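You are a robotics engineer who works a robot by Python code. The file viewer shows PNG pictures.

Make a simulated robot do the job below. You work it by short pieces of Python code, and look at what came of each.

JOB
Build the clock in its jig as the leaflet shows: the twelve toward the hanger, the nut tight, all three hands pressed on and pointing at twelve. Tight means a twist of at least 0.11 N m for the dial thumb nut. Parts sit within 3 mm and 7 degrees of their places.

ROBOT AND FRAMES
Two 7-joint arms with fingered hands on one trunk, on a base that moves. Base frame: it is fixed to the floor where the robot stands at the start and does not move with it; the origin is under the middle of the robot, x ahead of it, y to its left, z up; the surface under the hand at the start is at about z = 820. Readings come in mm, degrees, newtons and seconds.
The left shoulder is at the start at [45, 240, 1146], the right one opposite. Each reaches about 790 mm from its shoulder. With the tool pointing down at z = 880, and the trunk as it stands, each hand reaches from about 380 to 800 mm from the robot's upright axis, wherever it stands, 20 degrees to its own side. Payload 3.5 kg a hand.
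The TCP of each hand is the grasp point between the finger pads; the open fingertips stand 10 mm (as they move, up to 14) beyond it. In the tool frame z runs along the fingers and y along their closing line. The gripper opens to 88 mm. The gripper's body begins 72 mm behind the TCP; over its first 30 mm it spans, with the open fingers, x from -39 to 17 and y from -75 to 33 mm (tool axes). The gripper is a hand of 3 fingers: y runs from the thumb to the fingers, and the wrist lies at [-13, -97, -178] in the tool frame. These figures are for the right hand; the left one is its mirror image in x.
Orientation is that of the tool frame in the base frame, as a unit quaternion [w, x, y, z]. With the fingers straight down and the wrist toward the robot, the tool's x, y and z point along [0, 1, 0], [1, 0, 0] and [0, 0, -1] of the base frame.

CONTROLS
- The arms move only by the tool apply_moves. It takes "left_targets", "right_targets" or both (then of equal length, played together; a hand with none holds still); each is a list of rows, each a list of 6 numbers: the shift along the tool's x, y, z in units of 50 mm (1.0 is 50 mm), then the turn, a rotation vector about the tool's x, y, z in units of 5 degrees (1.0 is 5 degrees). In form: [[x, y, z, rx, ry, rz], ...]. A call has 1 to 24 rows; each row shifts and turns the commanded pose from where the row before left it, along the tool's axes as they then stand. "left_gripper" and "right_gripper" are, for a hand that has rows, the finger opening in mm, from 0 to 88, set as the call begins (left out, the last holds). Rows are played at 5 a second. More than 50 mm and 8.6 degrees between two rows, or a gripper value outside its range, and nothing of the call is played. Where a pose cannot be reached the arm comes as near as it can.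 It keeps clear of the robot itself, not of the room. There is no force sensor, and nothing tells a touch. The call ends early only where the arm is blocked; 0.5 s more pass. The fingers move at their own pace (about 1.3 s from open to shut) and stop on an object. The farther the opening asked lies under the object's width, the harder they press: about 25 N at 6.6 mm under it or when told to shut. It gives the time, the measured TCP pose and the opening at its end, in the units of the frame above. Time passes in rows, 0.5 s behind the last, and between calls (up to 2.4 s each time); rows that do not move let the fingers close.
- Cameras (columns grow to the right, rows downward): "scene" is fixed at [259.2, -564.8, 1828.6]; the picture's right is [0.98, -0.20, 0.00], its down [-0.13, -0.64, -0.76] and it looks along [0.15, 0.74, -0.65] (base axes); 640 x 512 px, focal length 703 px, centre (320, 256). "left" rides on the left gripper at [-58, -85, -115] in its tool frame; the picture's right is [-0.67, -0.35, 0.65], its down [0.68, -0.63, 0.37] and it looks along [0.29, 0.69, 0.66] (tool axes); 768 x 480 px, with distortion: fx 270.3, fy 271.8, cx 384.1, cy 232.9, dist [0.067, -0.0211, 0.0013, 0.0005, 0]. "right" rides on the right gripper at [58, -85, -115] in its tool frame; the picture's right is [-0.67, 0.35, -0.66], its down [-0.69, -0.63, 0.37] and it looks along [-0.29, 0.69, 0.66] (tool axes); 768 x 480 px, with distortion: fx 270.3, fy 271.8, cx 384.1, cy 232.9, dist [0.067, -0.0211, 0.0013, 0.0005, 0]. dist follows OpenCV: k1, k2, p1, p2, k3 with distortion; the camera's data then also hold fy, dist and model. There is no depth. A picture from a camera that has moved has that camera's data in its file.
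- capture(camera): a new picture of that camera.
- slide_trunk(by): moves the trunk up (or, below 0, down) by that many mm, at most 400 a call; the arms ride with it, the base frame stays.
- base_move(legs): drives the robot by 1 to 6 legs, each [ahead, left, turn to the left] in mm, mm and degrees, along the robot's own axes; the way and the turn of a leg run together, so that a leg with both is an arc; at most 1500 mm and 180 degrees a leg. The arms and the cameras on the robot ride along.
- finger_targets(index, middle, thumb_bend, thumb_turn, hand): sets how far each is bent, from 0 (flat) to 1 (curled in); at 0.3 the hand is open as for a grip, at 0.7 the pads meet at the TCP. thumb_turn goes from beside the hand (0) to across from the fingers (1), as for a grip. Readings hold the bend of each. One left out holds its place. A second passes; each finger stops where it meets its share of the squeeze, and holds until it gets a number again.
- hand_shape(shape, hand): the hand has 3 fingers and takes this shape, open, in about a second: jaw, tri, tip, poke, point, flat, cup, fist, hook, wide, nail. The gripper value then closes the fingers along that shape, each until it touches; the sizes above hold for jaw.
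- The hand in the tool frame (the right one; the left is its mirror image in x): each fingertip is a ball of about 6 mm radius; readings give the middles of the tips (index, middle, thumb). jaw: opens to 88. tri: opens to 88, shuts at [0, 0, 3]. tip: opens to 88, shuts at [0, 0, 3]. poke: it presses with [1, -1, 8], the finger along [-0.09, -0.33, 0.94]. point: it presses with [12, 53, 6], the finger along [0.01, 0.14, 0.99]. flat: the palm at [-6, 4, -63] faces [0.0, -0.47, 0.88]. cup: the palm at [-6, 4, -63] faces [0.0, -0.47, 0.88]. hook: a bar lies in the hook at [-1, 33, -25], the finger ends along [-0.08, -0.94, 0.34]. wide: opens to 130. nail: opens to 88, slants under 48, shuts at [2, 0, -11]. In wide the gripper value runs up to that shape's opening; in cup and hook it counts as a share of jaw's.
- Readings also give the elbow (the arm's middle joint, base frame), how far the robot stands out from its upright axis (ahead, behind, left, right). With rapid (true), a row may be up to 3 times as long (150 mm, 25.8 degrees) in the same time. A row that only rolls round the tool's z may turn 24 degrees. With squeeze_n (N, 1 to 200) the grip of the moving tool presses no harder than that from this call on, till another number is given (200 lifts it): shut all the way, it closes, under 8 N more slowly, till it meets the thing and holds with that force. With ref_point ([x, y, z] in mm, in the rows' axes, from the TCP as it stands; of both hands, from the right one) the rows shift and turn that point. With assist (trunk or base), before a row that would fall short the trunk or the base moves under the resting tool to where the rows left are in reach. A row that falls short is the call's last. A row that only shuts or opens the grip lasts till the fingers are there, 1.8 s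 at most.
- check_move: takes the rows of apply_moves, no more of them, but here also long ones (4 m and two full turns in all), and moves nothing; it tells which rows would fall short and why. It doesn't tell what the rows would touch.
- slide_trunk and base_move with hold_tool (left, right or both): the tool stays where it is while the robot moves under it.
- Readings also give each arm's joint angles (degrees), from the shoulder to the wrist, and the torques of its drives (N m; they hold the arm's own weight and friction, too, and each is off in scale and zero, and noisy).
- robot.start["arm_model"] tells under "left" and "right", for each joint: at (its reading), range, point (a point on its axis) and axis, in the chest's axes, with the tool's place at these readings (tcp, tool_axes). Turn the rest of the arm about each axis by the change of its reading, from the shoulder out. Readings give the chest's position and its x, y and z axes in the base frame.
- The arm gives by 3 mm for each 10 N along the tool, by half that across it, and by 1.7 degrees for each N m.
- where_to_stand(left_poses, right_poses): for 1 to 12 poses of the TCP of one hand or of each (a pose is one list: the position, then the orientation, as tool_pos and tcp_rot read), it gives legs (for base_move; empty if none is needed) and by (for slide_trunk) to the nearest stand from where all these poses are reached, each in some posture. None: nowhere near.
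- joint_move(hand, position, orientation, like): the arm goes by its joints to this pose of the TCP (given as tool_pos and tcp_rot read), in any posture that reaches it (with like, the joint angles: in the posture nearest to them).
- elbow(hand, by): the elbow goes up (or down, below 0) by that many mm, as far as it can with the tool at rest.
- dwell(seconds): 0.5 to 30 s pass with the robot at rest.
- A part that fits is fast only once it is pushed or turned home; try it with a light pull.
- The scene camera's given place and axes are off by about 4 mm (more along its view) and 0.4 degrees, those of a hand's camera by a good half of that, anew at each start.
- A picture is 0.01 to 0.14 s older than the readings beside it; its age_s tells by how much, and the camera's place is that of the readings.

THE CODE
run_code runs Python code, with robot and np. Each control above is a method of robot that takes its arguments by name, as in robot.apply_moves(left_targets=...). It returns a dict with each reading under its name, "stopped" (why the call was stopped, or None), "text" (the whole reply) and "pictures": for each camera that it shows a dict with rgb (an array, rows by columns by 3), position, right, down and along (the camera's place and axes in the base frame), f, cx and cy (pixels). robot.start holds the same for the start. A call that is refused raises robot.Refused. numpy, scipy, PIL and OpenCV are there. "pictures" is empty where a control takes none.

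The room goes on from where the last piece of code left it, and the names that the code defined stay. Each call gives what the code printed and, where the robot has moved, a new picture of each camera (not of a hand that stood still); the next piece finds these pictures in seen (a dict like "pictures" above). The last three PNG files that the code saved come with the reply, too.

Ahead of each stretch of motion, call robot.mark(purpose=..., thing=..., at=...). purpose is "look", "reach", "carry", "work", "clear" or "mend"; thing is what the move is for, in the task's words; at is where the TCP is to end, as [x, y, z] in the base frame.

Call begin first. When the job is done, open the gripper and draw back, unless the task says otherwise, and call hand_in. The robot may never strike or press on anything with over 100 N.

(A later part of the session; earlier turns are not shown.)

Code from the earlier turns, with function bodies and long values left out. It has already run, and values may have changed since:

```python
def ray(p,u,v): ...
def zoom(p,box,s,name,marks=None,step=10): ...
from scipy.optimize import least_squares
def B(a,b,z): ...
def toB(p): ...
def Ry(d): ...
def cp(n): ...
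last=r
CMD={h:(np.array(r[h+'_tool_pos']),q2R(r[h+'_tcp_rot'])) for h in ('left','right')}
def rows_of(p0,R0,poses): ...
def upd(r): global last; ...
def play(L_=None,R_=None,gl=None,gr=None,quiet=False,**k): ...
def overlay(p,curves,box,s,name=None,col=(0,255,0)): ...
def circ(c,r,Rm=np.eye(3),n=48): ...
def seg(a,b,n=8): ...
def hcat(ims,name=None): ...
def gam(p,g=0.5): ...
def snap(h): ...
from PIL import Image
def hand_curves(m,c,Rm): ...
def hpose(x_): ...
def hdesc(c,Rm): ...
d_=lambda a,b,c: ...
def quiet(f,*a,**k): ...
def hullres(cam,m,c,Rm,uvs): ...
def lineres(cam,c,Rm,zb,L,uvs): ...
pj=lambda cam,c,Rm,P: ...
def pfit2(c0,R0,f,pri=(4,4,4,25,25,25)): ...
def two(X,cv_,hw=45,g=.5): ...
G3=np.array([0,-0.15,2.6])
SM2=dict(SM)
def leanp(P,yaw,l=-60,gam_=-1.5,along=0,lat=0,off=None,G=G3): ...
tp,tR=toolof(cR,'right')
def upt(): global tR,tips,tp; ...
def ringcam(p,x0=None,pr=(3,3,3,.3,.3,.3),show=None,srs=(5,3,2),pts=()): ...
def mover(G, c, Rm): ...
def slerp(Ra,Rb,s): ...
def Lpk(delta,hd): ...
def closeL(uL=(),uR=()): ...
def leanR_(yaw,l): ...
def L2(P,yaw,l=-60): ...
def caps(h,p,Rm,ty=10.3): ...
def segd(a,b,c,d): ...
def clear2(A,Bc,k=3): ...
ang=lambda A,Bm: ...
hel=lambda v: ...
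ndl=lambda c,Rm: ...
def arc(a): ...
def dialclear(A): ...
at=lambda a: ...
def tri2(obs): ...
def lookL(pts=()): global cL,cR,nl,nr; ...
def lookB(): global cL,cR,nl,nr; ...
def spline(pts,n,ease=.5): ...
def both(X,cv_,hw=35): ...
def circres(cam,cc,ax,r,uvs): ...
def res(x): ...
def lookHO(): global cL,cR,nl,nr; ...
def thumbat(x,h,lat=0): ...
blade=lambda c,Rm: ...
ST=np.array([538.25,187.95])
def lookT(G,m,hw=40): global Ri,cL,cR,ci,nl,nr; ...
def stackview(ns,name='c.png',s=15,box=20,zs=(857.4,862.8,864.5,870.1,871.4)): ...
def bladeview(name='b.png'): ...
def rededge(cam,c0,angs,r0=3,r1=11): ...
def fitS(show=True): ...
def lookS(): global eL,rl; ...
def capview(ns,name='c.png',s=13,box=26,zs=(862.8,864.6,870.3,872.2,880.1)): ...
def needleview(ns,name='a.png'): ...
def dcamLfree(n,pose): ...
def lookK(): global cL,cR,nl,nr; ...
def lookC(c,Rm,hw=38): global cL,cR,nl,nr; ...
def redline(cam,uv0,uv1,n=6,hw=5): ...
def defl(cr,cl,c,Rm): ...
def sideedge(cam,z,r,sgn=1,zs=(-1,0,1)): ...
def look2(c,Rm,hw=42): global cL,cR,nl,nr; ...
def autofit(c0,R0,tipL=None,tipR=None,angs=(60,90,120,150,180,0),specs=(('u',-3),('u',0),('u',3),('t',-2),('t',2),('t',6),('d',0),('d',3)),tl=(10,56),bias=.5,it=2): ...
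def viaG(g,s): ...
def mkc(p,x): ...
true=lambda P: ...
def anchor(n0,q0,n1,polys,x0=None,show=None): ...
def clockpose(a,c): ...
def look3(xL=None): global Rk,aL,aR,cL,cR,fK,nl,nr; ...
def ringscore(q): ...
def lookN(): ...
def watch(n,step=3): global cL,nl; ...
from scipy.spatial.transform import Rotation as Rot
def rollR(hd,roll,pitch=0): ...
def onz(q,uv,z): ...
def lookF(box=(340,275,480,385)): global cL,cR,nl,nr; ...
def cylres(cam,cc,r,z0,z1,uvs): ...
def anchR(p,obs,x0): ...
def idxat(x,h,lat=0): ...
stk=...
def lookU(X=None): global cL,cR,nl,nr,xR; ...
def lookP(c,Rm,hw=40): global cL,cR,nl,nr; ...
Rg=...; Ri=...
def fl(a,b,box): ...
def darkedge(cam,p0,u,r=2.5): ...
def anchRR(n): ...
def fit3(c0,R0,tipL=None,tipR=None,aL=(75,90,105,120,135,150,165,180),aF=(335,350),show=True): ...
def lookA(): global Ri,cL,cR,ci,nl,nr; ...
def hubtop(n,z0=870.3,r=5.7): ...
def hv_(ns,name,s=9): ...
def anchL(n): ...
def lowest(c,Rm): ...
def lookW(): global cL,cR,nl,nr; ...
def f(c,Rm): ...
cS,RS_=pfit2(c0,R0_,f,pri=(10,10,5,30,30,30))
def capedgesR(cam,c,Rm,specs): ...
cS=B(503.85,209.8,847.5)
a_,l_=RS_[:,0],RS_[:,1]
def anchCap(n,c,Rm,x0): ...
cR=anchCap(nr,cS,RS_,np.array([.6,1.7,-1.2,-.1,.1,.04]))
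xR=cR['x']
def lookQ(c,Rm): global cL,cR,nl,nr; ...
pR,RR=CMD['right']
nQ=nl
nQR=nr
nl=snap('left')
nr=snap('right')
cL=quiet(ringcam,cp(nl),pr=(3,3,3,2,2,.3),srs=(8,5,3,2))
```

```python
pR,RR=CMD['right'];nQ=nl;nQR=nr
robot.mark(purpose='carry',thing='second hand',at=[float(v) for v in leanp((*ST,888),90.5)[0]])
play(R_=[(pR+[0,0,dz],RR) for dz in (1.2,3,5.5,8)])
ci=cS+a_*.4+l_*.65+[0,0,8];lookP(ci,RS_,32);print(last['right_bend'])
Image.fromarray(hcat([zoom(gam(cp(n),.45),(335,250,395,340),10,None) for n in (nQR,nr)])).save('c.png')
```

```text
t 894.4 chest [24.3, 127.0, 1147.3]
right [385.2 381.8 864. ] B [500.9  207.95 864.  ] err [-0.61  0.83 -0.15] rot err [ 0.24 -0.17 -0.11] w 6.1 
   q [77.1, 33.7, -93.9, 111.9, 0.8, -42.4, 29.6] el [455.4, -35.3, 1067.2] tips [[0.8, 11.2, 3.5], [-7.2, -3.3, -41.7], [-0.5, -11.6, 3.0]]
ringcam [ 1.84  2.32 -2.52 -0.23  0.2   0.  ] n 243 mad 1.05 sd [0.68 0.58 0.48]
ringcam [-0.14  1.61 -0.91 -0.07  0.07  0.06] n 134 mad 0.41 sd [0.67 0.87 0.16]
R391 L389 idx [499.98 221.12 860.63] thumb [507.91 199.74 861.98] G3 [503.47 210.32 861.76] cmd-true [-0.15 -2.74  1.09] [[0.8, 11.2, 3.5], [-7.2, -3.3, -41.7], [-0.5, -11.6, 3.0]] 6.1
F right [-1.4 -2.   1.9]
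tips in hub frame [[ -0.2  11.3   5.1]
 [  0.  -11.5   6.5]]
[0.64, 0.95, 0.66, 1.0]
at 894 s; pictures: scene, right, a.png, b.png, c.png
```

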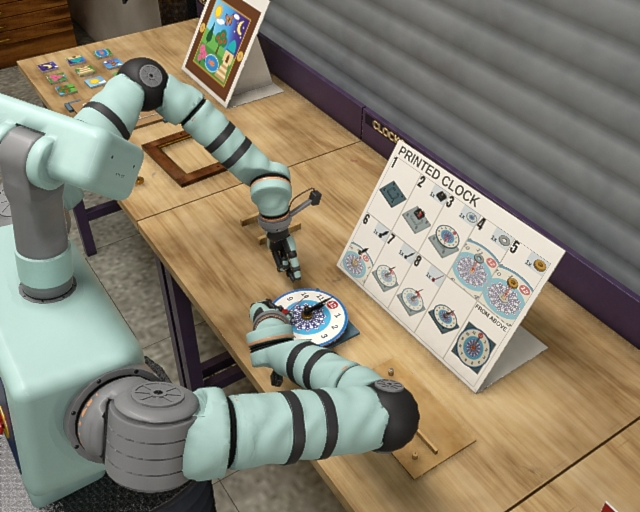

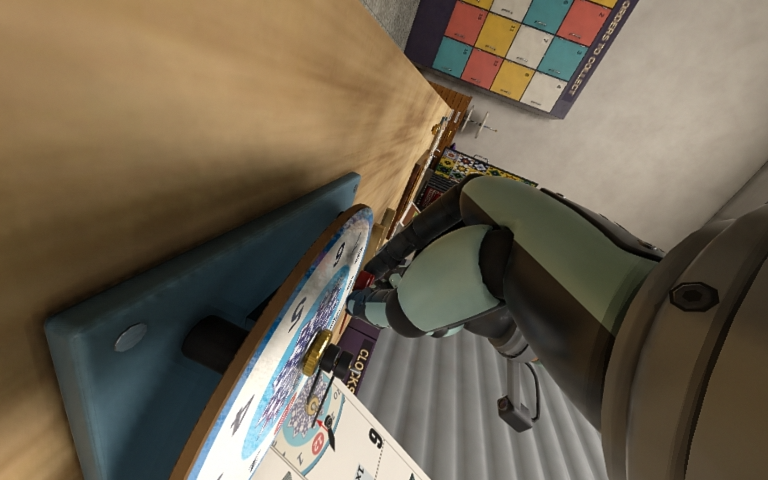

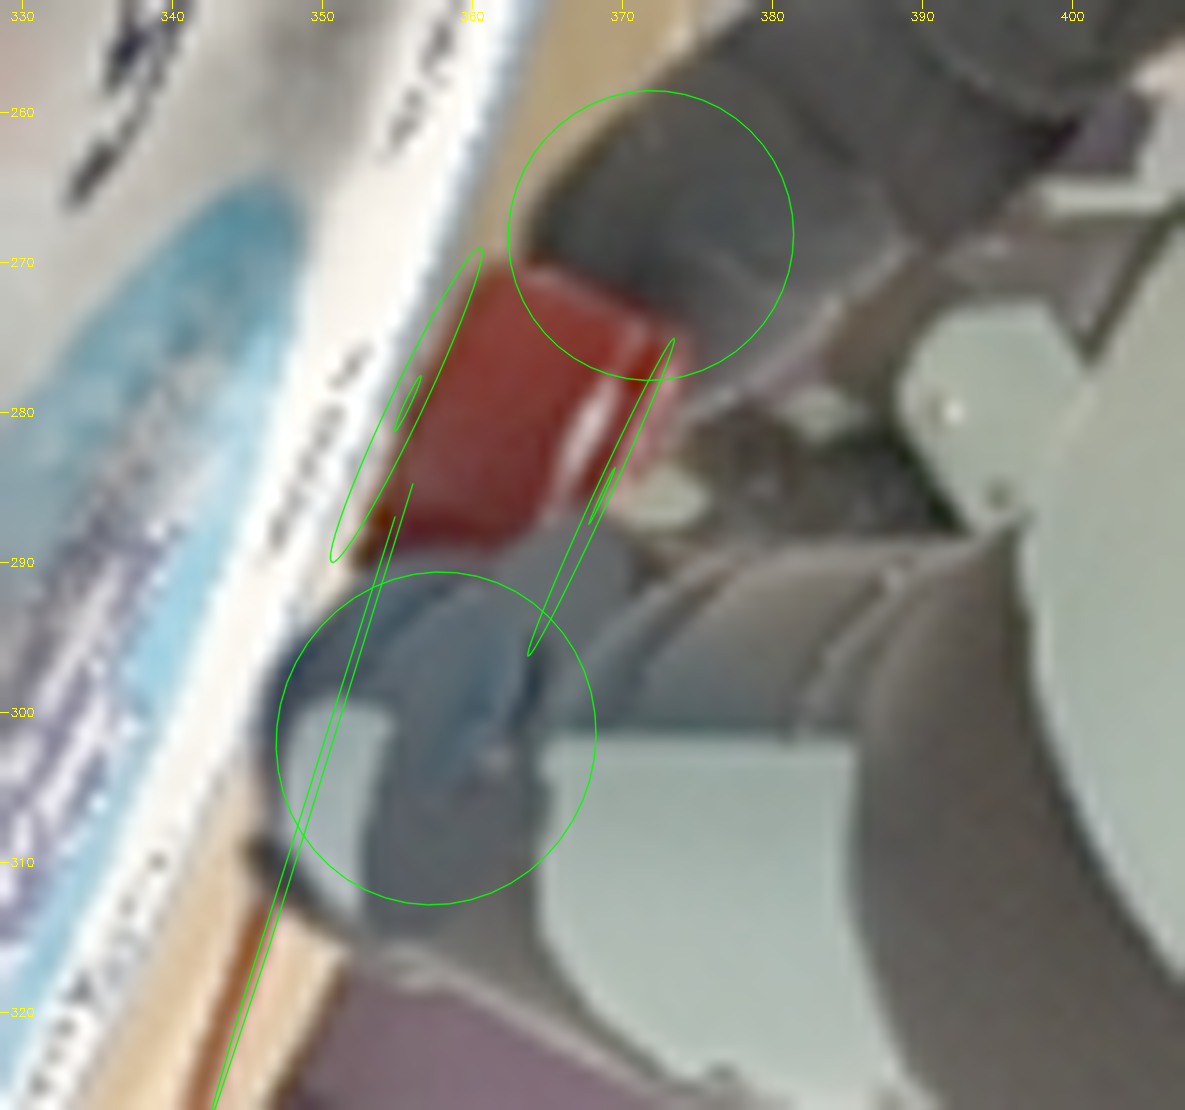

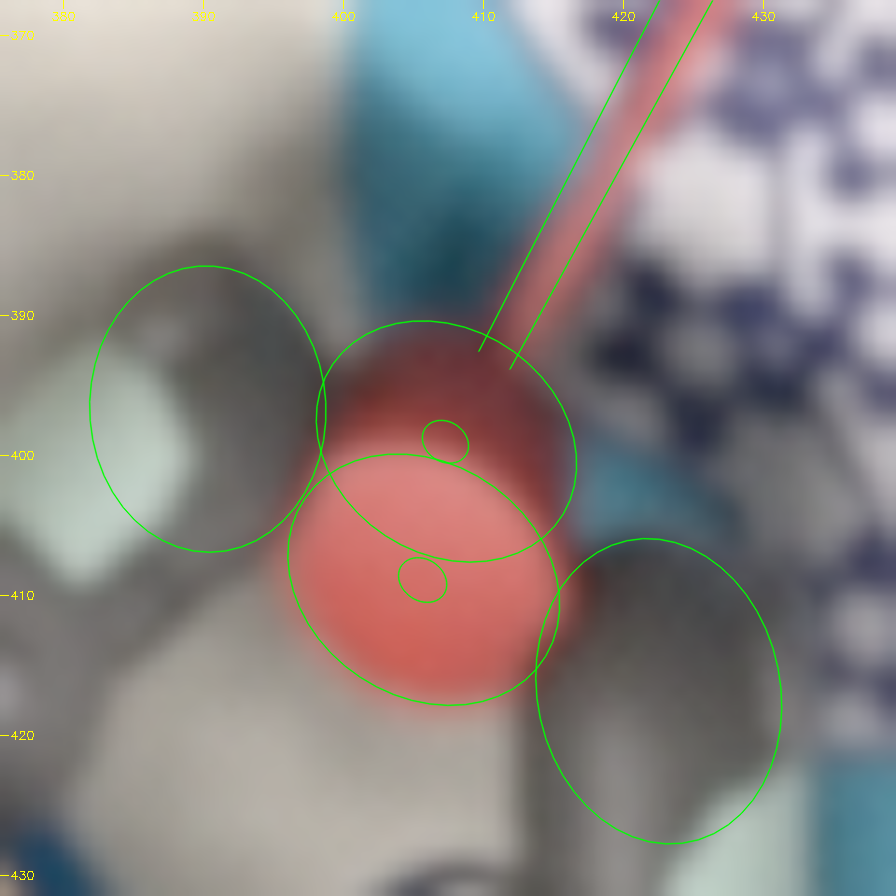

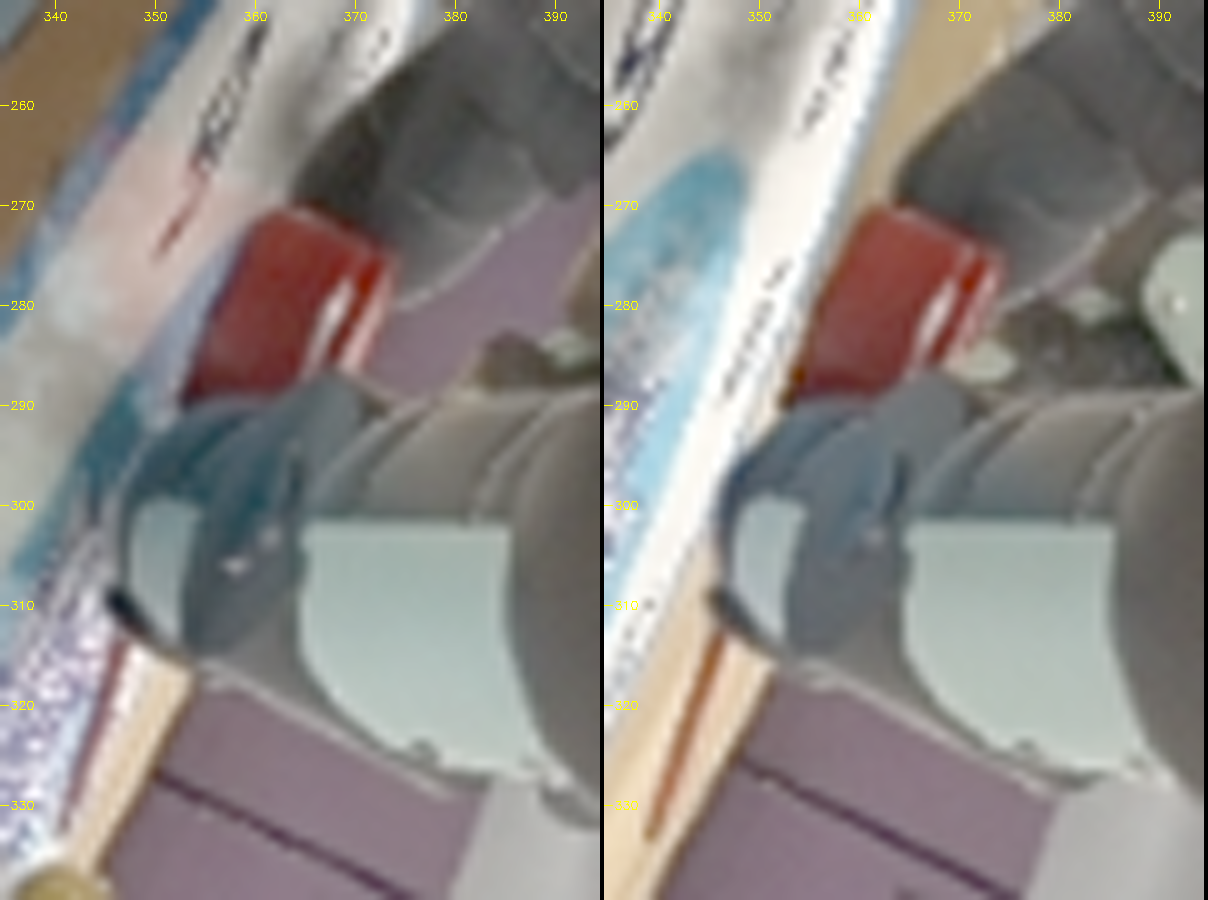

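```python
c0=B(504.1,210.3,856.0);R0_=RS_@Ry(1.2)
c1,R1=fit3(c0,R0_,tipR=np.array([339.1,332.8]),aL=(75,90,105,120,135,150,165,180),aF=(340,355),show=False)
R1=Rot.from_rotvec(R1[:,0]*(-np.arcsin(R1[2,1]))*.7).as_matrix()@R1;print(hdesc(c1,R1))
ok=np.linalg.norm(c1-c0)<1.5 and np.degrees(Rot.from_matrix(R1@R0_.T).magnitude())<3
if ok:
    GS=(tR.T@(c1-tp),tR.T@R1);Rg2=hpose([0,0,0,.7,-1.5,0])[1];mv=mover(GS,c1,R1);P0=toB(c1)
    P_,e=spline([P0,P0+[1,-.5,15],[513,205,884],[528,194,888.5],np.r_[ST,887]],11,ease=.35)
    w=lambda x:np.clip((x-.15)/.7,0,1)
    ps=[mv(P,slerp(R1,Rg2,w(x))) for P,x in zip(P_,e)];mn=99
    for P,x,(p_,R_) in zip(P_,e,ps):
        Rm=slerp(R1,Rg2,w(x));c=B(*P)
        s=clear2([('cap',c+Rm[:,2]*4,c+Rm[:,2]*5,5.5)]+ndl(c,Rm)+caps('right',p_-d_(0,-2.5,1.6),R_,11.4),stk,1);mn=min(mn,float(s.split()[-1]));print(P.round(1),s)
    ps+=[mv((*ST,z),Rg2) for z in (885.2,883.4,881.7)]
    t=robot.check_move(right_targets=rows_of(*CMD['right'],ps+[mv((*ST,868),Rg2)]))['text'];print(t[:30])
    if t.startswith('every') and mn>2.5:
        play(R_=ps,squeeze_n=2.2);nP1=nr
        lookA();Image.fromarray(hcat([zoom(gam(cp(n),.45),(325,255,385,345),10,None) for n in (nP1,nr)])).save('c.png')
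        c2,R2=fit3(ci,Ri@Ry(1.5))
```

```text
foot [502.98 209.99 855.89] heading 18.2 blade rise -0.8 axis [ 0.04 -0.06  1.  ] 
  sd [0.1 0.2 0.1 1.3 1.1 0.2] res [-0.6  0.1  0.8  0.7  0.5  0.2 -0.2 -0.1 -0.8 -0.3 -0.4  0.2 -0.2 -0.6 -0.4 -0.2 -0.3  0.7  0.1  5.5 -0.2 -0.5 -0.4 -0.2  0.1 -0.8 -0.7 -0.4 -0.3 -0.1  0.6
 -0.  -0.5 -0.5 -0.2 -0.1  0.6  1.   0.7 -0.6]
off the pin [-35.27  22.04] tips [[0.6, 11.8, 3.9], [1.4, -10.8, 6.9]]
foot [502.98 209.99 855.89] heading 18.2 blade rise -0.8 axis [ 0.02 -0.02  1.  ]
[502.8 210.  860.2] tt-nut 18.0
[503.  209.9 865.3] tt-nut 20.1
[504.  209.5 871. ] tt-hub 21.3
[506.6 208.4 876.7] tt-hub 21.0
[510.5 206.5 881.8] needle-hub 20.2
[515.3 203.5 885.5] tt-pin 18.1
[520.3 199.7 887.7] needle-pin 15.3
[525.4 195.8 888.5] needle-pin 12.6
[530.3 192.5 888.3] needle-pin 10.7
[534.6 190.  887.7] cap-pin 8.3
[538.2 188.  887. ] cap-pin 7.0
every row is in reach
right fi
t 897.5 chest [24.0, 127.0, 1148.1]
right [424.7 374.5 890.4] B [534.72 186.27 890.4 ] err [-1.55  0.11  0.52] rot err [-0.03 -0.09  0.07] w 6.7 
   q [77.4, 31.4, -89.9, 113.1, 13.1, -66.2, 36.0] el [450.9, -18.6, 1067.0] tips [[1.2, 9.8, 4.1], [-6.6, -3.4, -43.0], [-0.4, -11.5, 2.8]]
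hub edges -0.01 0.14
R392 L390 idx [538.81 198.51 885.96] thumb [539.29 177.27 888.53] G3 [538.46 188.58 887.98] cmd-true [-0.03 -3.08  0.7 ] [[1.2, 9.8, 4.1], [-6.6, -3.4, -43.0], [-0.4, -11.5, 2.8]] 6.7
F right [-1.2 -0.5  0.5]
by grip foot [538.13 188.27 882.1 ] heading 0.8 blade rise 1.4 axis [-0.02  0.    1.  ]
Traceback (most recent call last):
  File "code746", line 18, in <module>
    c2,R2=fit3(ci,Ri@Ry(1.5))
          ~~~~^^^^^^^^^^^^^^^
  File "code724", line 24, in fit3
    c,Rm=pfit2(c,Rm,f) if k else quiet(pfit2,c,Rm,f)
                                 ~~~~~^^^^^^^^^^^^^^
  File "code355", line 3, in quiet
    with contextlib.redirect_stdout(io.StringIO()): return f(*a,**k)
                                                           ~^^^^^^^^
  File "code415", line 4, in pfit2
    s=least_squares(lambda x:np.r_[f(*g(x)),x/np.array(pri)],np.zeros(6),loss='soft_l1',jac='3-point')
ValueError: Residuals are not finite in the initial point.
at 898 s; pictures: scene, right, c.png
```

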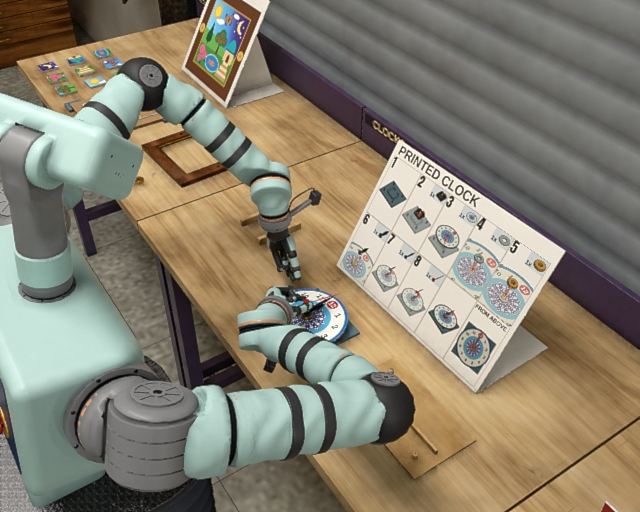

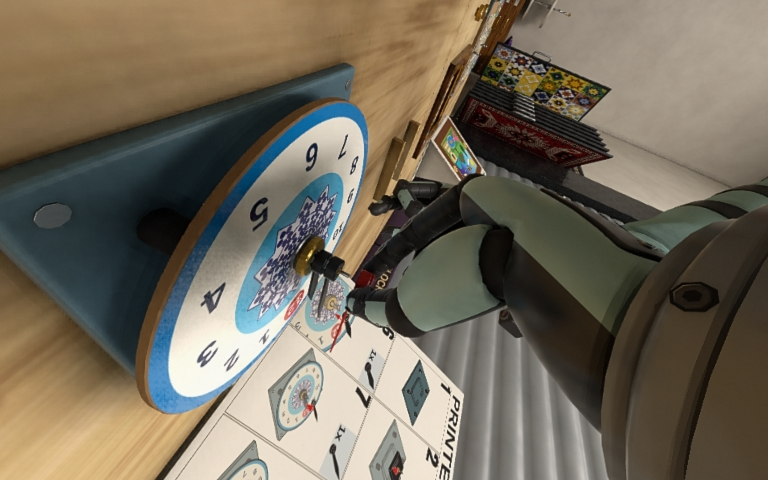

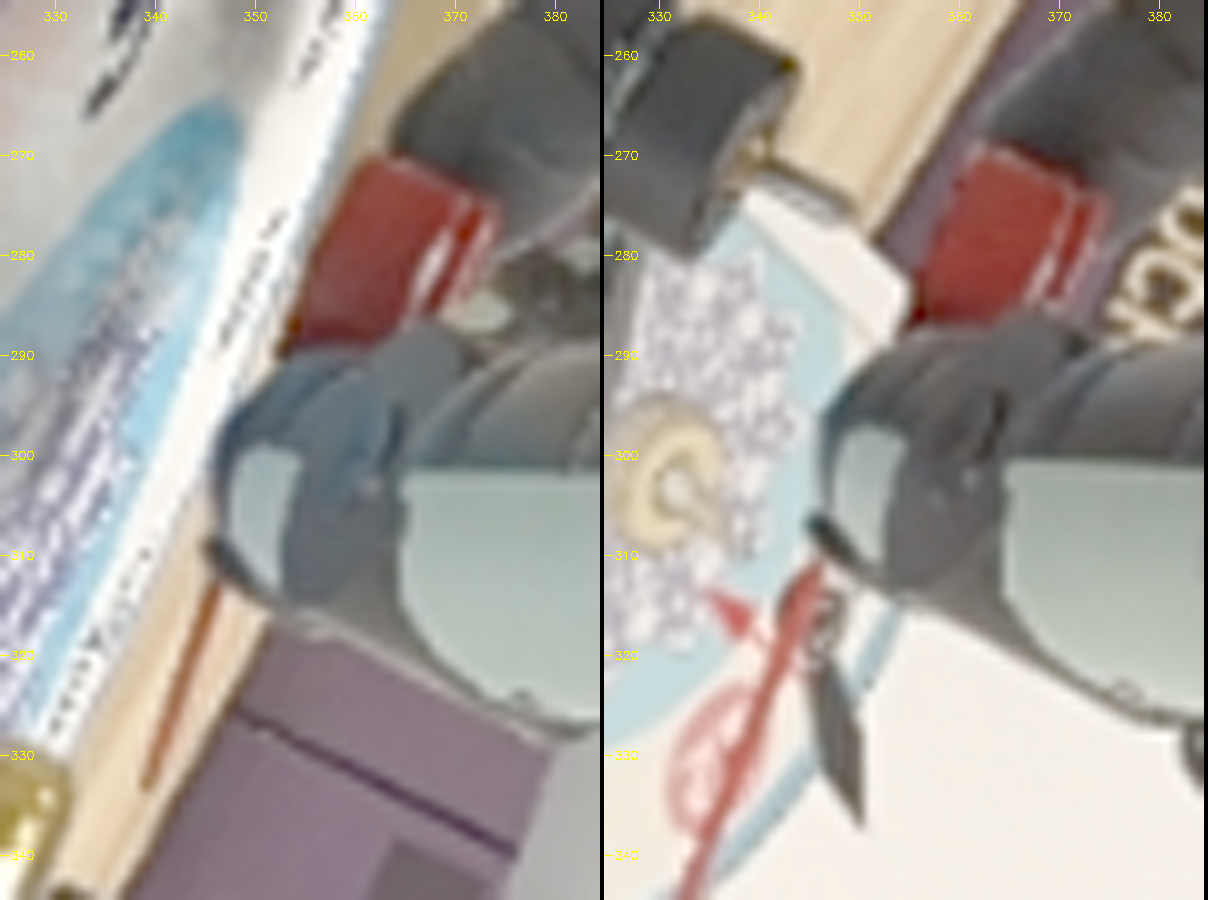

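```python
Image.fromarray(overlay(gam(cL,.7),hand_curves(SM2,ci,Ri)[:1],(450,340,630,480),6)).save('a.png')
Image.fromarray(zoom(gam(cR,.5),(315,255,385,365),9,None)).save('b.png')
```

```text
at 898 s; pictures: a.png, b.png
```

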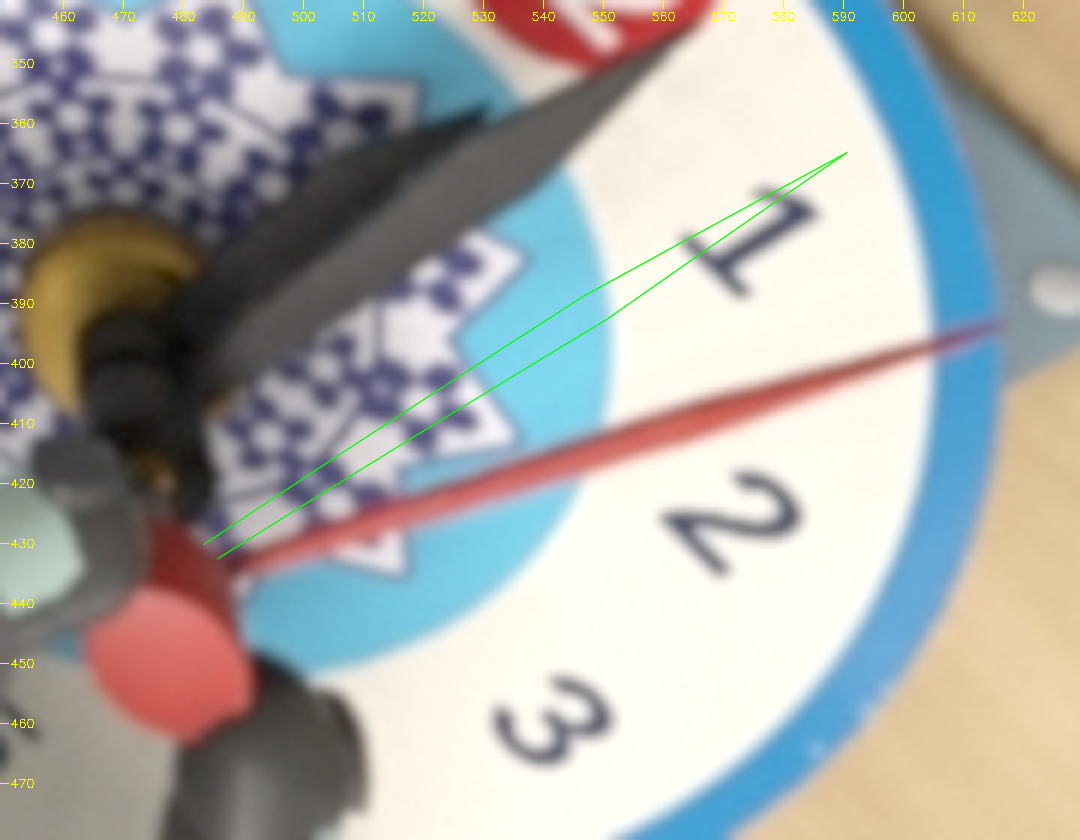

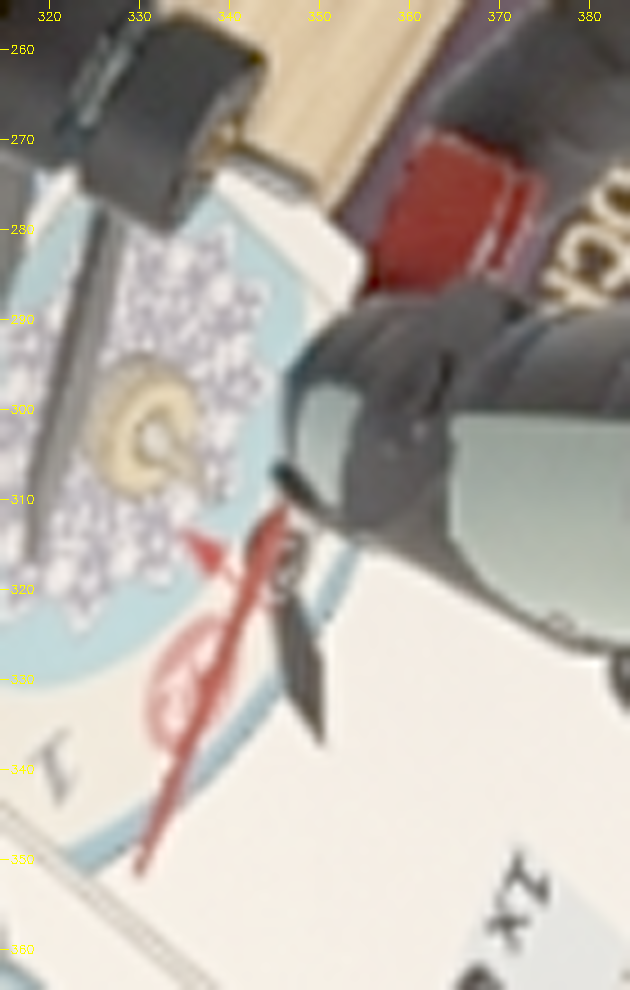

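```python
AL=(105,120,135,150,165,180,195);AF=(335,350,5)
c2,R2=fit3(ci,hpose([0,0,0,-14.5,1,0])[1],tipL=np.array([616.5,393.3]),tipR=np.array([329.8,351.8]),aL=AL,aF=AF,show=False)
GS=(tR.T@(c2-tp),tR.T@R2);nP2=nr;nP2L=nl
upd(robot.dwell(seconds=1.))
lookA();print(last['right_bend'])
Image.fromarray(hcat([zoom(gam(cp(n),.45),(320,255,385,360),9,None) for n in (nP2,nr)])).save('c.png')
c3,R3=fit3(ci,Ri,aL=AL,aF=AF)
```

```text
foot [537.55 187.88 882.5 ] heading -14.8 blade rise -1.3 axis [0.04 0.07 1.  ] 
  sd [0.1 0.3 0.2 2.8 0.6 0.4] res [ 0.4  0.3 -0.  -0.2  0.2  0.4  0.6  0.   0.9  1.2 -0.1 -0.3 -0.4  0.2 -0.3  0.4  0.1  0.4  0.3 -3.9  0.4  0.2 -2.5  3.2  6.6 -0.   0.2 -0.1  0.2 -0.   0.2
 -0.3 -0.1 -1.8  0.2  0.1  0.5  0.8 -4.7  2.4 -8.4  1.9]
off the pin [-0.7  -0.07] tips [[-1.6, 10.3, 4.3], [4.3, -10.3, 5.3]]
hub edges 0.08 0.08
R393 L391 idx [539.24 198.14 885.39] thumb [539.7  176.9  887.96] G3 [538.87 188.22 887.41] cmd-true [-0.45 -2.72  1.27] [[1.2, 9.8, 4.1], [-6.6, -3.4, -43.0], [-0.4, -11.5, 2.8]] 6.7
F right [-1.1 -1.2  0.4]
by grip foot [537.96 187.51 881.93] heading -14.8 blade rise -1.3 axis [0.04 0.07 1.  ]
[0.64, 0.95, 0.66, 1.0]
foot [537.97 187.59 882.  ] heading -14.9 blade rise -1.3 axis [0.04 0.06 1.  ] 
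  sd [0.1 0.3 0.2 2.9 0.6 0.4] res [ 0.3  0.2 -0.1  0.  -0.2  0.5  0.4  0.2  0.9  1.6 -0.2  0.2 -0.3  0.1 -0.2  0.1 -0.   0.1  0.1 -4.  -0.1 -0.4 -3.   2.7  6.4 -0.   0.   0.1  0.3  0.   0.1
 -0.4 -0.3 -2.3 -0.1  0.4  0.7  1. ]
off the pin [-0.28 -0.36] tips [[-1.6, 10.3, 4.0], [4.3, -10.3, 5.4]]
at 899 s; pictures: scene, c.png, a.png, b.png
```

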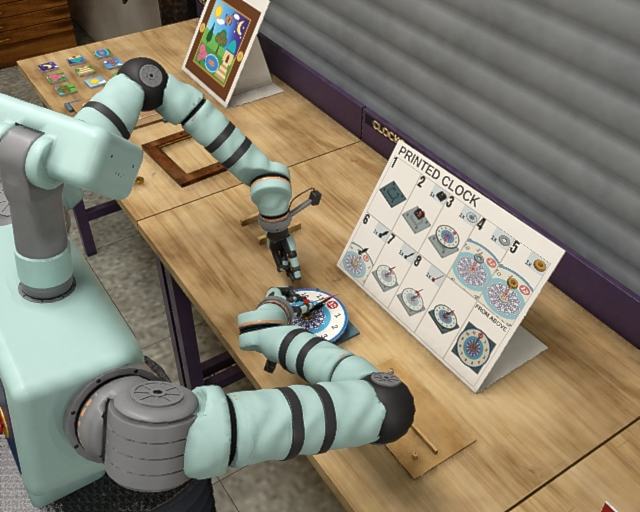

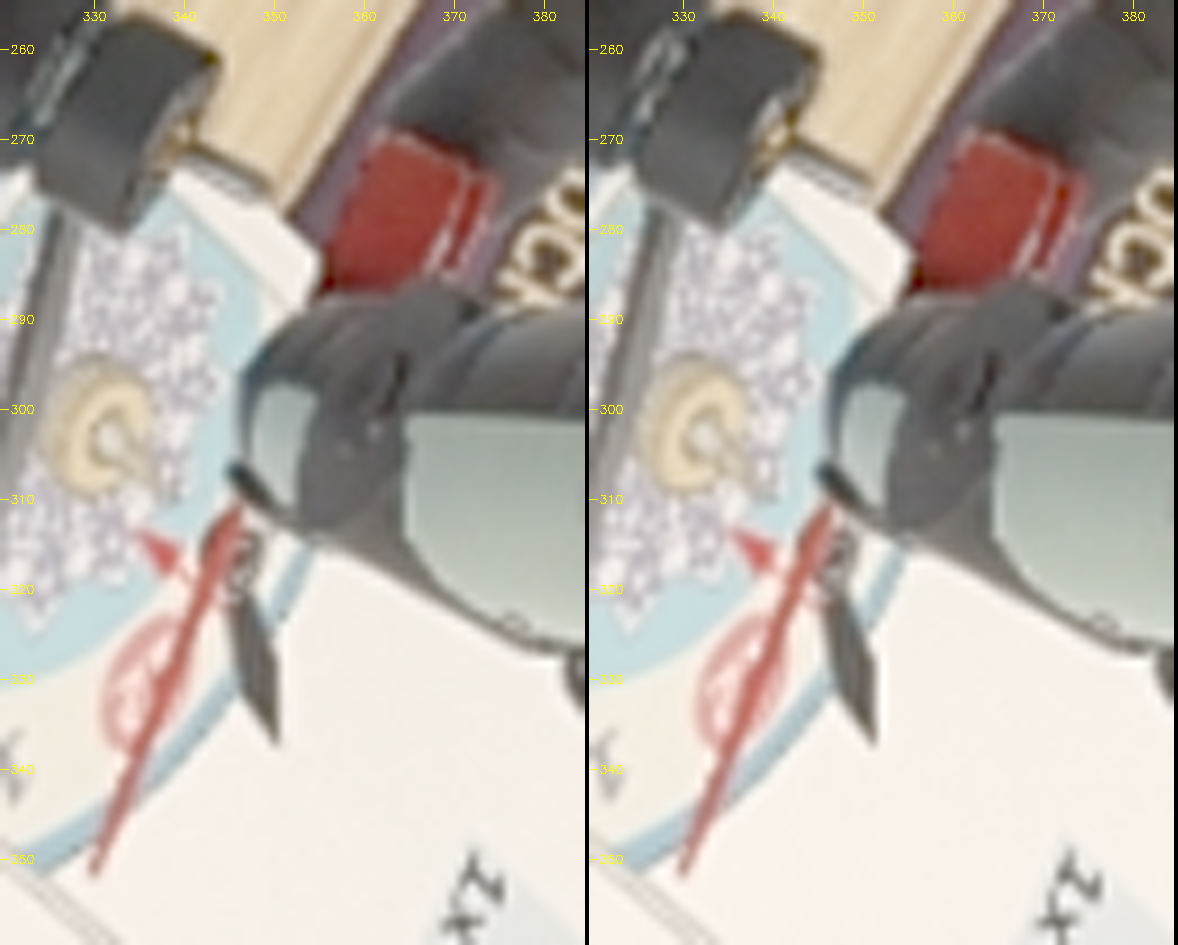

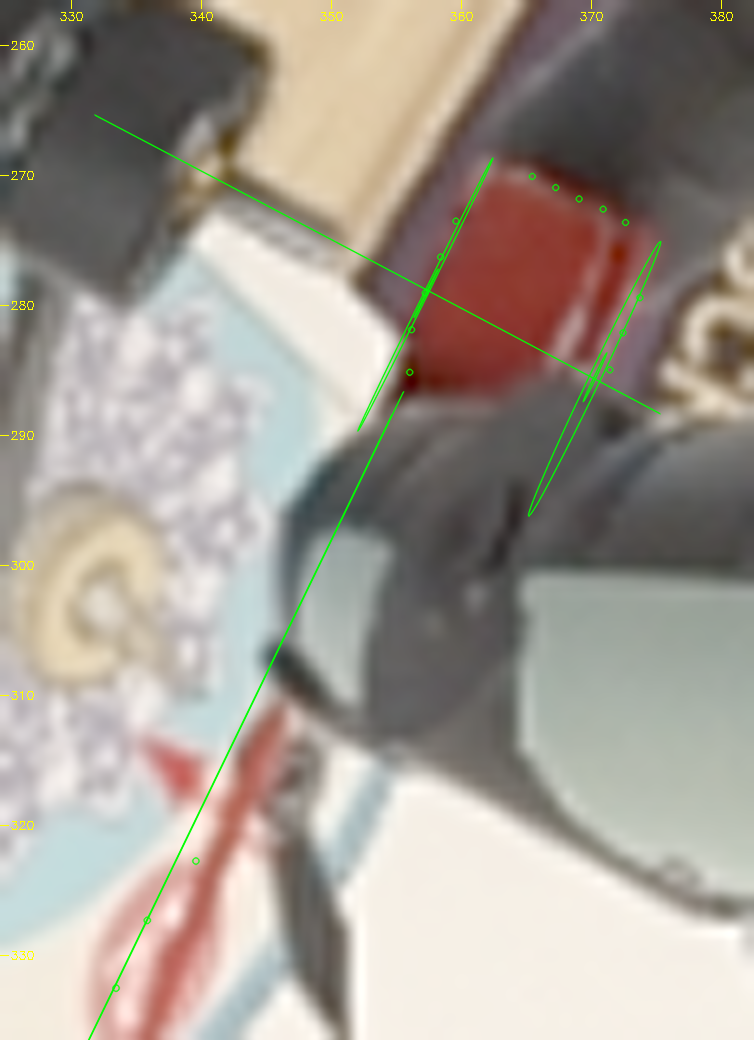

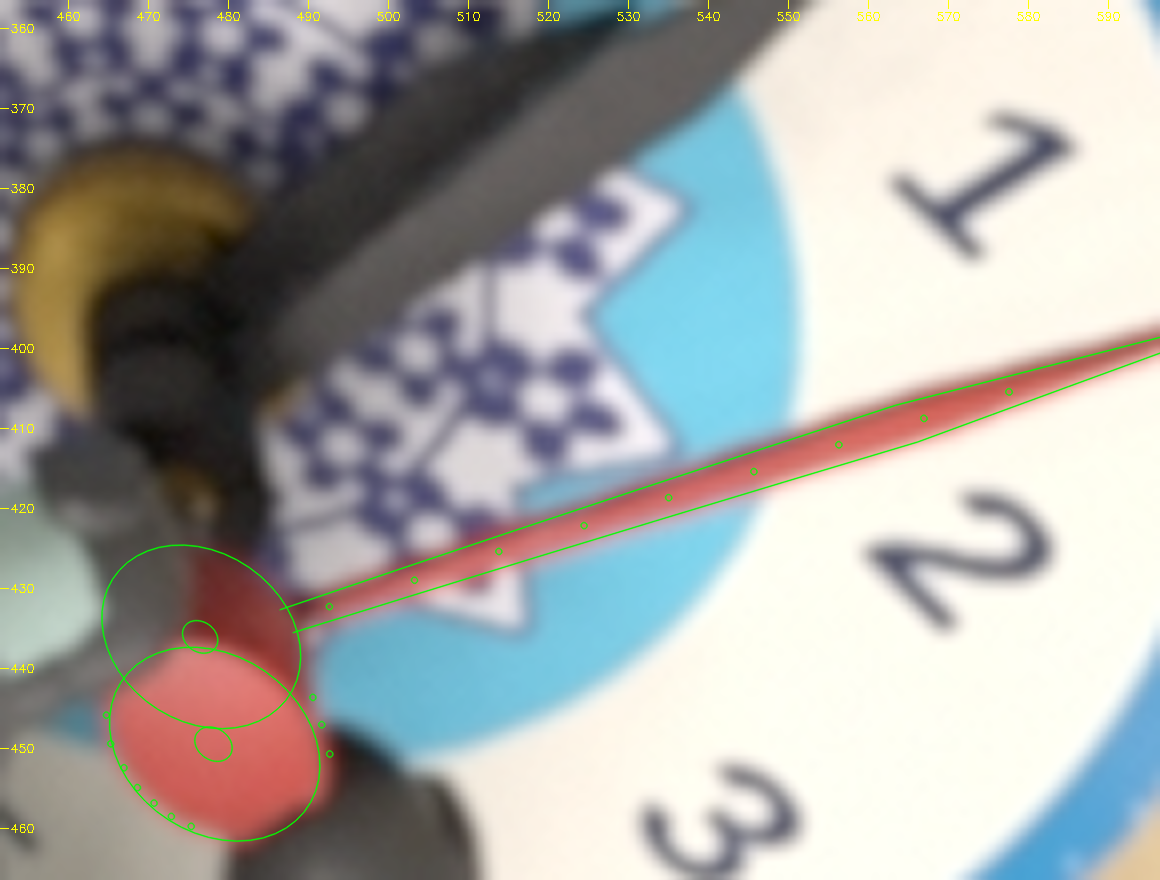

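```python
def fit4(c0,R0,rr_,tipR,tipL=None,aL=AL,aF=AF,show=True):
    c,Rm=c0,R0
    for k in range(2):
        u0=pj(cL,c,Rm,[0,0,7.9]);eB=rededge(cL,u0,aL,r0=8,r1=17);eF=rededge(cL,u0,aF,r0=8,r1=17)
        rl_=redline(cL,pj(cL,c,Rm,[9,0,.94]),pj(cL,c,Rm,[54,0,.94]),9,hw=5)
        eu=capedgesR(cR,c,Rm,(('u',-4),('u',-2),('u',0),('u',2),('u',4)));et=capedgesR(cR,c,Rm,(('t',2),('t',4),('t',7)));eb=capedgesR(cR,c,Rm,(('b',-3),('b',0),('b',3),('b',6)))
        def f(c,Rm):
            o=[(hullres(cL,SM2,c,Rm,eB)-BL)/.4,(hullres(cL,SM2,c,Rm,eF)-BL)/.5,lineres(cL,c,Rm,.94,62,rl_)/.35,lineres(cR,c,Rm,.94,62,rr_)/.35,(hullres(cR,SM2,c,Rm,eu)-.1)/.5,(hullres(cR,SM2,c,Rm,et)-.2)/.6,(hullres(cR,SM2,c,Rm,eb)+.3)/.6,(pj(cR,c,Rm,[68,0,.94])-tipR)/.8]
            if tipL is not None:o.append((pj(cL,c,Rm,[68,0,.94])-tipL)/.8)
            return np.concatenate(o)
        c,Rm=pfit2(c,Rm,f) if k else quiet(pfit2,c,Rm,f)
    print('off the pin',(toB(c)[:2]-ST).round(2),'in tool',(tR.T@(c-tp)).round(2))
    if show:
        dots=lambda cam,U,r:[circ(cam['position']+ray(cam,*u_)[1]*150,r,np.array([cam['right'],cam['down'],cam['along']]).T) for u_ in U]
        uv=pj(cR,c,Rm,[0,0,0]).astype(int);Image.fromarray(overlay(gam(cR,.5),hand_curves(SM2,c,Rm)+[seg(B(*ST,866),B(*ST,893))]+dots(cR,np.vstack([eu,et,eb]),.12),(uv[0]-35,uv[1]-22,uv[0]+26,uv[1]+78),11)).save('a.png')
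        uv=pj(cL,c,Rm,[0,0,4]).astype(int);Image.fromarray(overlay(gam(cL,.7),hand_curves(SM2,c,Rm)+dots(cL,np.vstack([eB,eF,rl_]),.15),(uv[0]-25,uv[1]-85,uv[0]+140,min(480,uv[1]+28)),7)).save('b.png')
    return c,Rm
BL=.3
RRn=np.vstack([redline(cR,(345.3,313),(341.2,322),3,hw=2.2),redline(cR,(334,341),(331,348.5),3,hw=2.2)]);TRn=np.array([329.9,351.6]);print(RRn.round(2))
c3,R3=fit4(c3,R3@Ry(-3),RRn,TRn)
```

```text
[[345.43 313.06]
 [343.21 317.48]
 [341.46 322.12]
 [333.75 340.9 ]
 [332.81 344.87]
 [331.33 348.63]]
foot [538.31 187.65 882.1 ] heading -12.5 blade rise 1.4 axis [-0.02  0.04  1.  ] 
  sd [0.1 0.2 0.1 1.5 0.3 0.2] res [ 0.3  0.3 -0.1 -0.  -0.5 -0.   0.2 -0.1  1.2  2.  -0.1  0.3 -0.4 -0.1 -0.2  0.6  0.1 -0.1  0.1  0.1  1.2  0.9  1.  -0.8 -0.9  0.4  0.4  0.4  0.5  0.1  0.3
 -0.   0.1 -0.7 -0.2  0.   0.4 -0.5  0.9]
off the pin [ 0.06 -0.3 ] in tool [ 4.98 -0.55  4.56]
at 899 s; pictures: a.png, b.png
```

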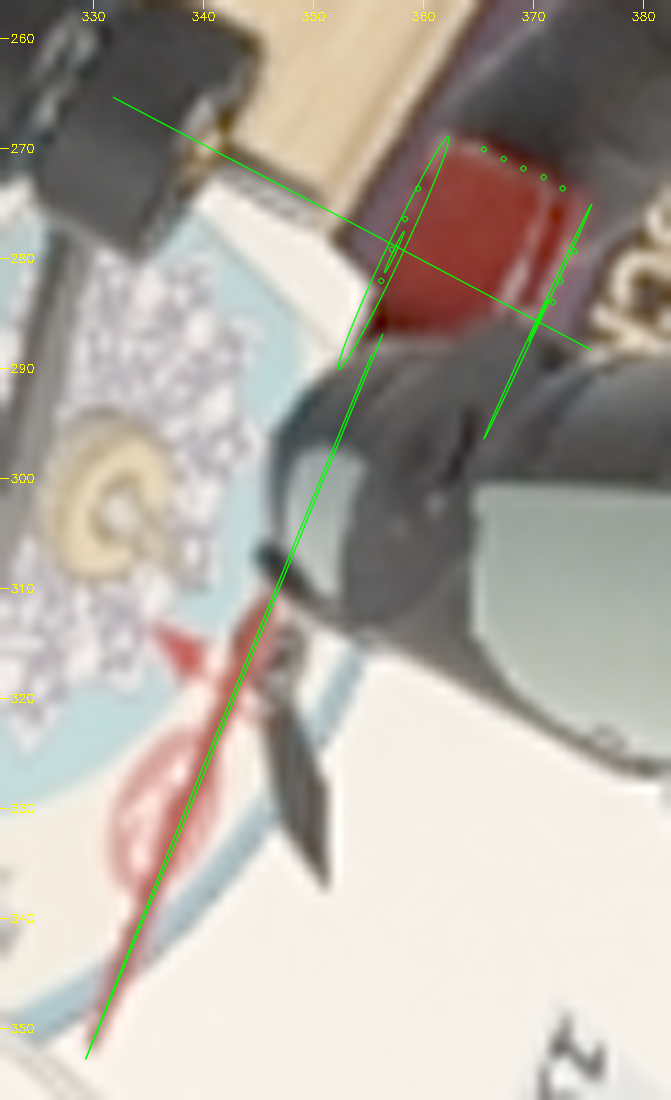

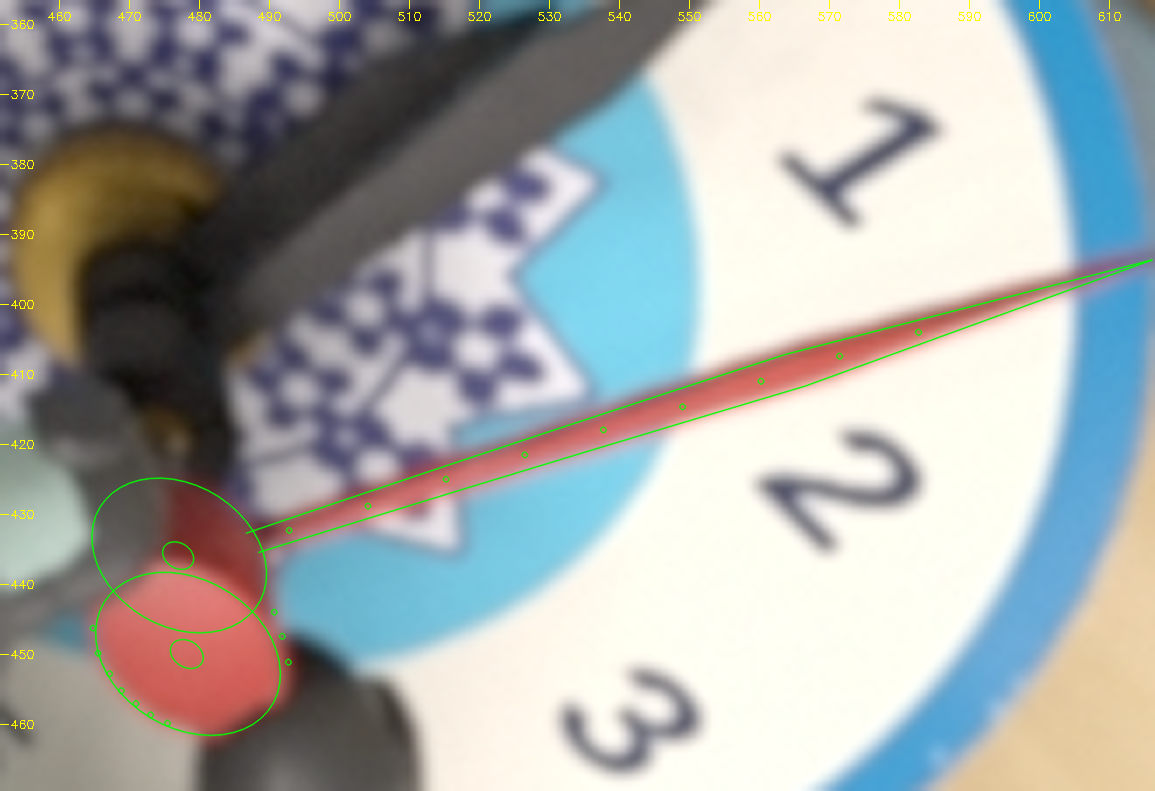

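```python
BL=.55;c3,R3=quiet(fit4,c3,R3,RRn,TRn,show=False);print(hdesc(c3,R3))
R3=Rot.from_rotvec(R3[:,0]*(-np.arcsin(R3[2,1]))*.3).as_matrix()@R3;print(hdesc(c3,R3))
GS=(tR.T@(c3-tp),tR.T@R3);mv=mover(GS,c3,R3);P0=toB(c3);nP3=nr
ps=[mv((*(P0[:2]+(ST-P0[:2])*s),z),slerp(R3,Rg,s)) for s,z in ((.1,882.3),(.33,882.6),(.62,882.7),(.87,882.5),(1,882.1),(1,881.5),(1,880.9),(1,880.4))]
play(R_=ps+[ps[-1]]*6)
lookA();print(last['right_bend'])
Image.fromarray(hcat([zoom(gam(cp(n),.45),(320,255,385,360),9,None) for n in (nP3,nr)])).save('c.png')
def needR(c,Rm):return redline(cR,pj(cR,c,Rm,[28,0,.94]),pj(cR,c,Rm,[64,0,.94]),7,hw=2.2)
print(needR(ci,Ri).round(2))
c4,R4=fit4(ci,Ri,RRn,TRn)
```

```text
foot [538.42 187.68 882.1 ] heading -12.6 blade rise 1.4 axis [-0.02  0.05  1.  ]
foot [538.42 187.68 882.1 ] heading -12.6 blade rise 1.4 axis [-0.02  0.03  1.  ]
t 901.4 chest [24.1, 126.9, 1148.1]
right [425.3 374.8 887.2] B [535.39 186.32 887.2 ] err [-1.    0.78 -1.02] rot err [ 0.24 -0.07 -0.26] w 6.7 
   q [78.8, 37.8, -92.2, 111.9, 1.5, -41.9, 31.4] el [460.4, -48.4, 1086.0] tips [[1.2, 9.8, 4.1], [-6.6, -3.4, -43.0], [-0.4, -11.5, 2.8]]
hub edges -0.10 0.57
R394 L392 idx [536.58 197.95 883.79] thumb [541.97 177.32 885.53] G3 [538.55 188.15 885.43] cmd-true [-0.3  -2.45  1.55] [[1.2, 9.8, 4.1], [-6.6, -3.4, -43.0], [-0.4, -11.5, 2.8]] 6.7
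F right [-0.5  0.   0.9]
by grip foot [538.12 187.71 880.11] heading 0.7 blade rise 0.1 axis [-0.   -0.01  1.  ]
[0.64, 0.95, 0.66, 1.0]
[[345.6  313.57]
 [343.28 319.53]
 [340.86 325.44]
 [338.57 331.41]
 [336.11 337.3 ]
 [333.85 343.28]
 [331.38 349.18]]
foot [537.98 187.66 880.34] heading -0.4 blade rise -0.0 axis [0.   0.01 1.  ] 
  sd [0.1 0.2 0.1 1.5 0.6 0.3] res [-0.2 -0.5 -0.7 -0.6 -0.5  0.6 -0.7 -1.1  0.2  0.2  0.5  0.7  0.1  0.4  0.2 -0.2 -0.4  0.2  0.2  0.7  1.7  1.3  1.1 -0.8 -1.   0.3  0.3  0.4  1.   0.9  0.7
  0.9  0.3 -0.2 -0.2 -0.2 -0.5 -1.5  3.1]
off the pin [-0.27 -0.29] in tool [ 4.79 -0.53  4.42]
at 901 s; pictures: scene, right, c.png, a.png, b.png
```

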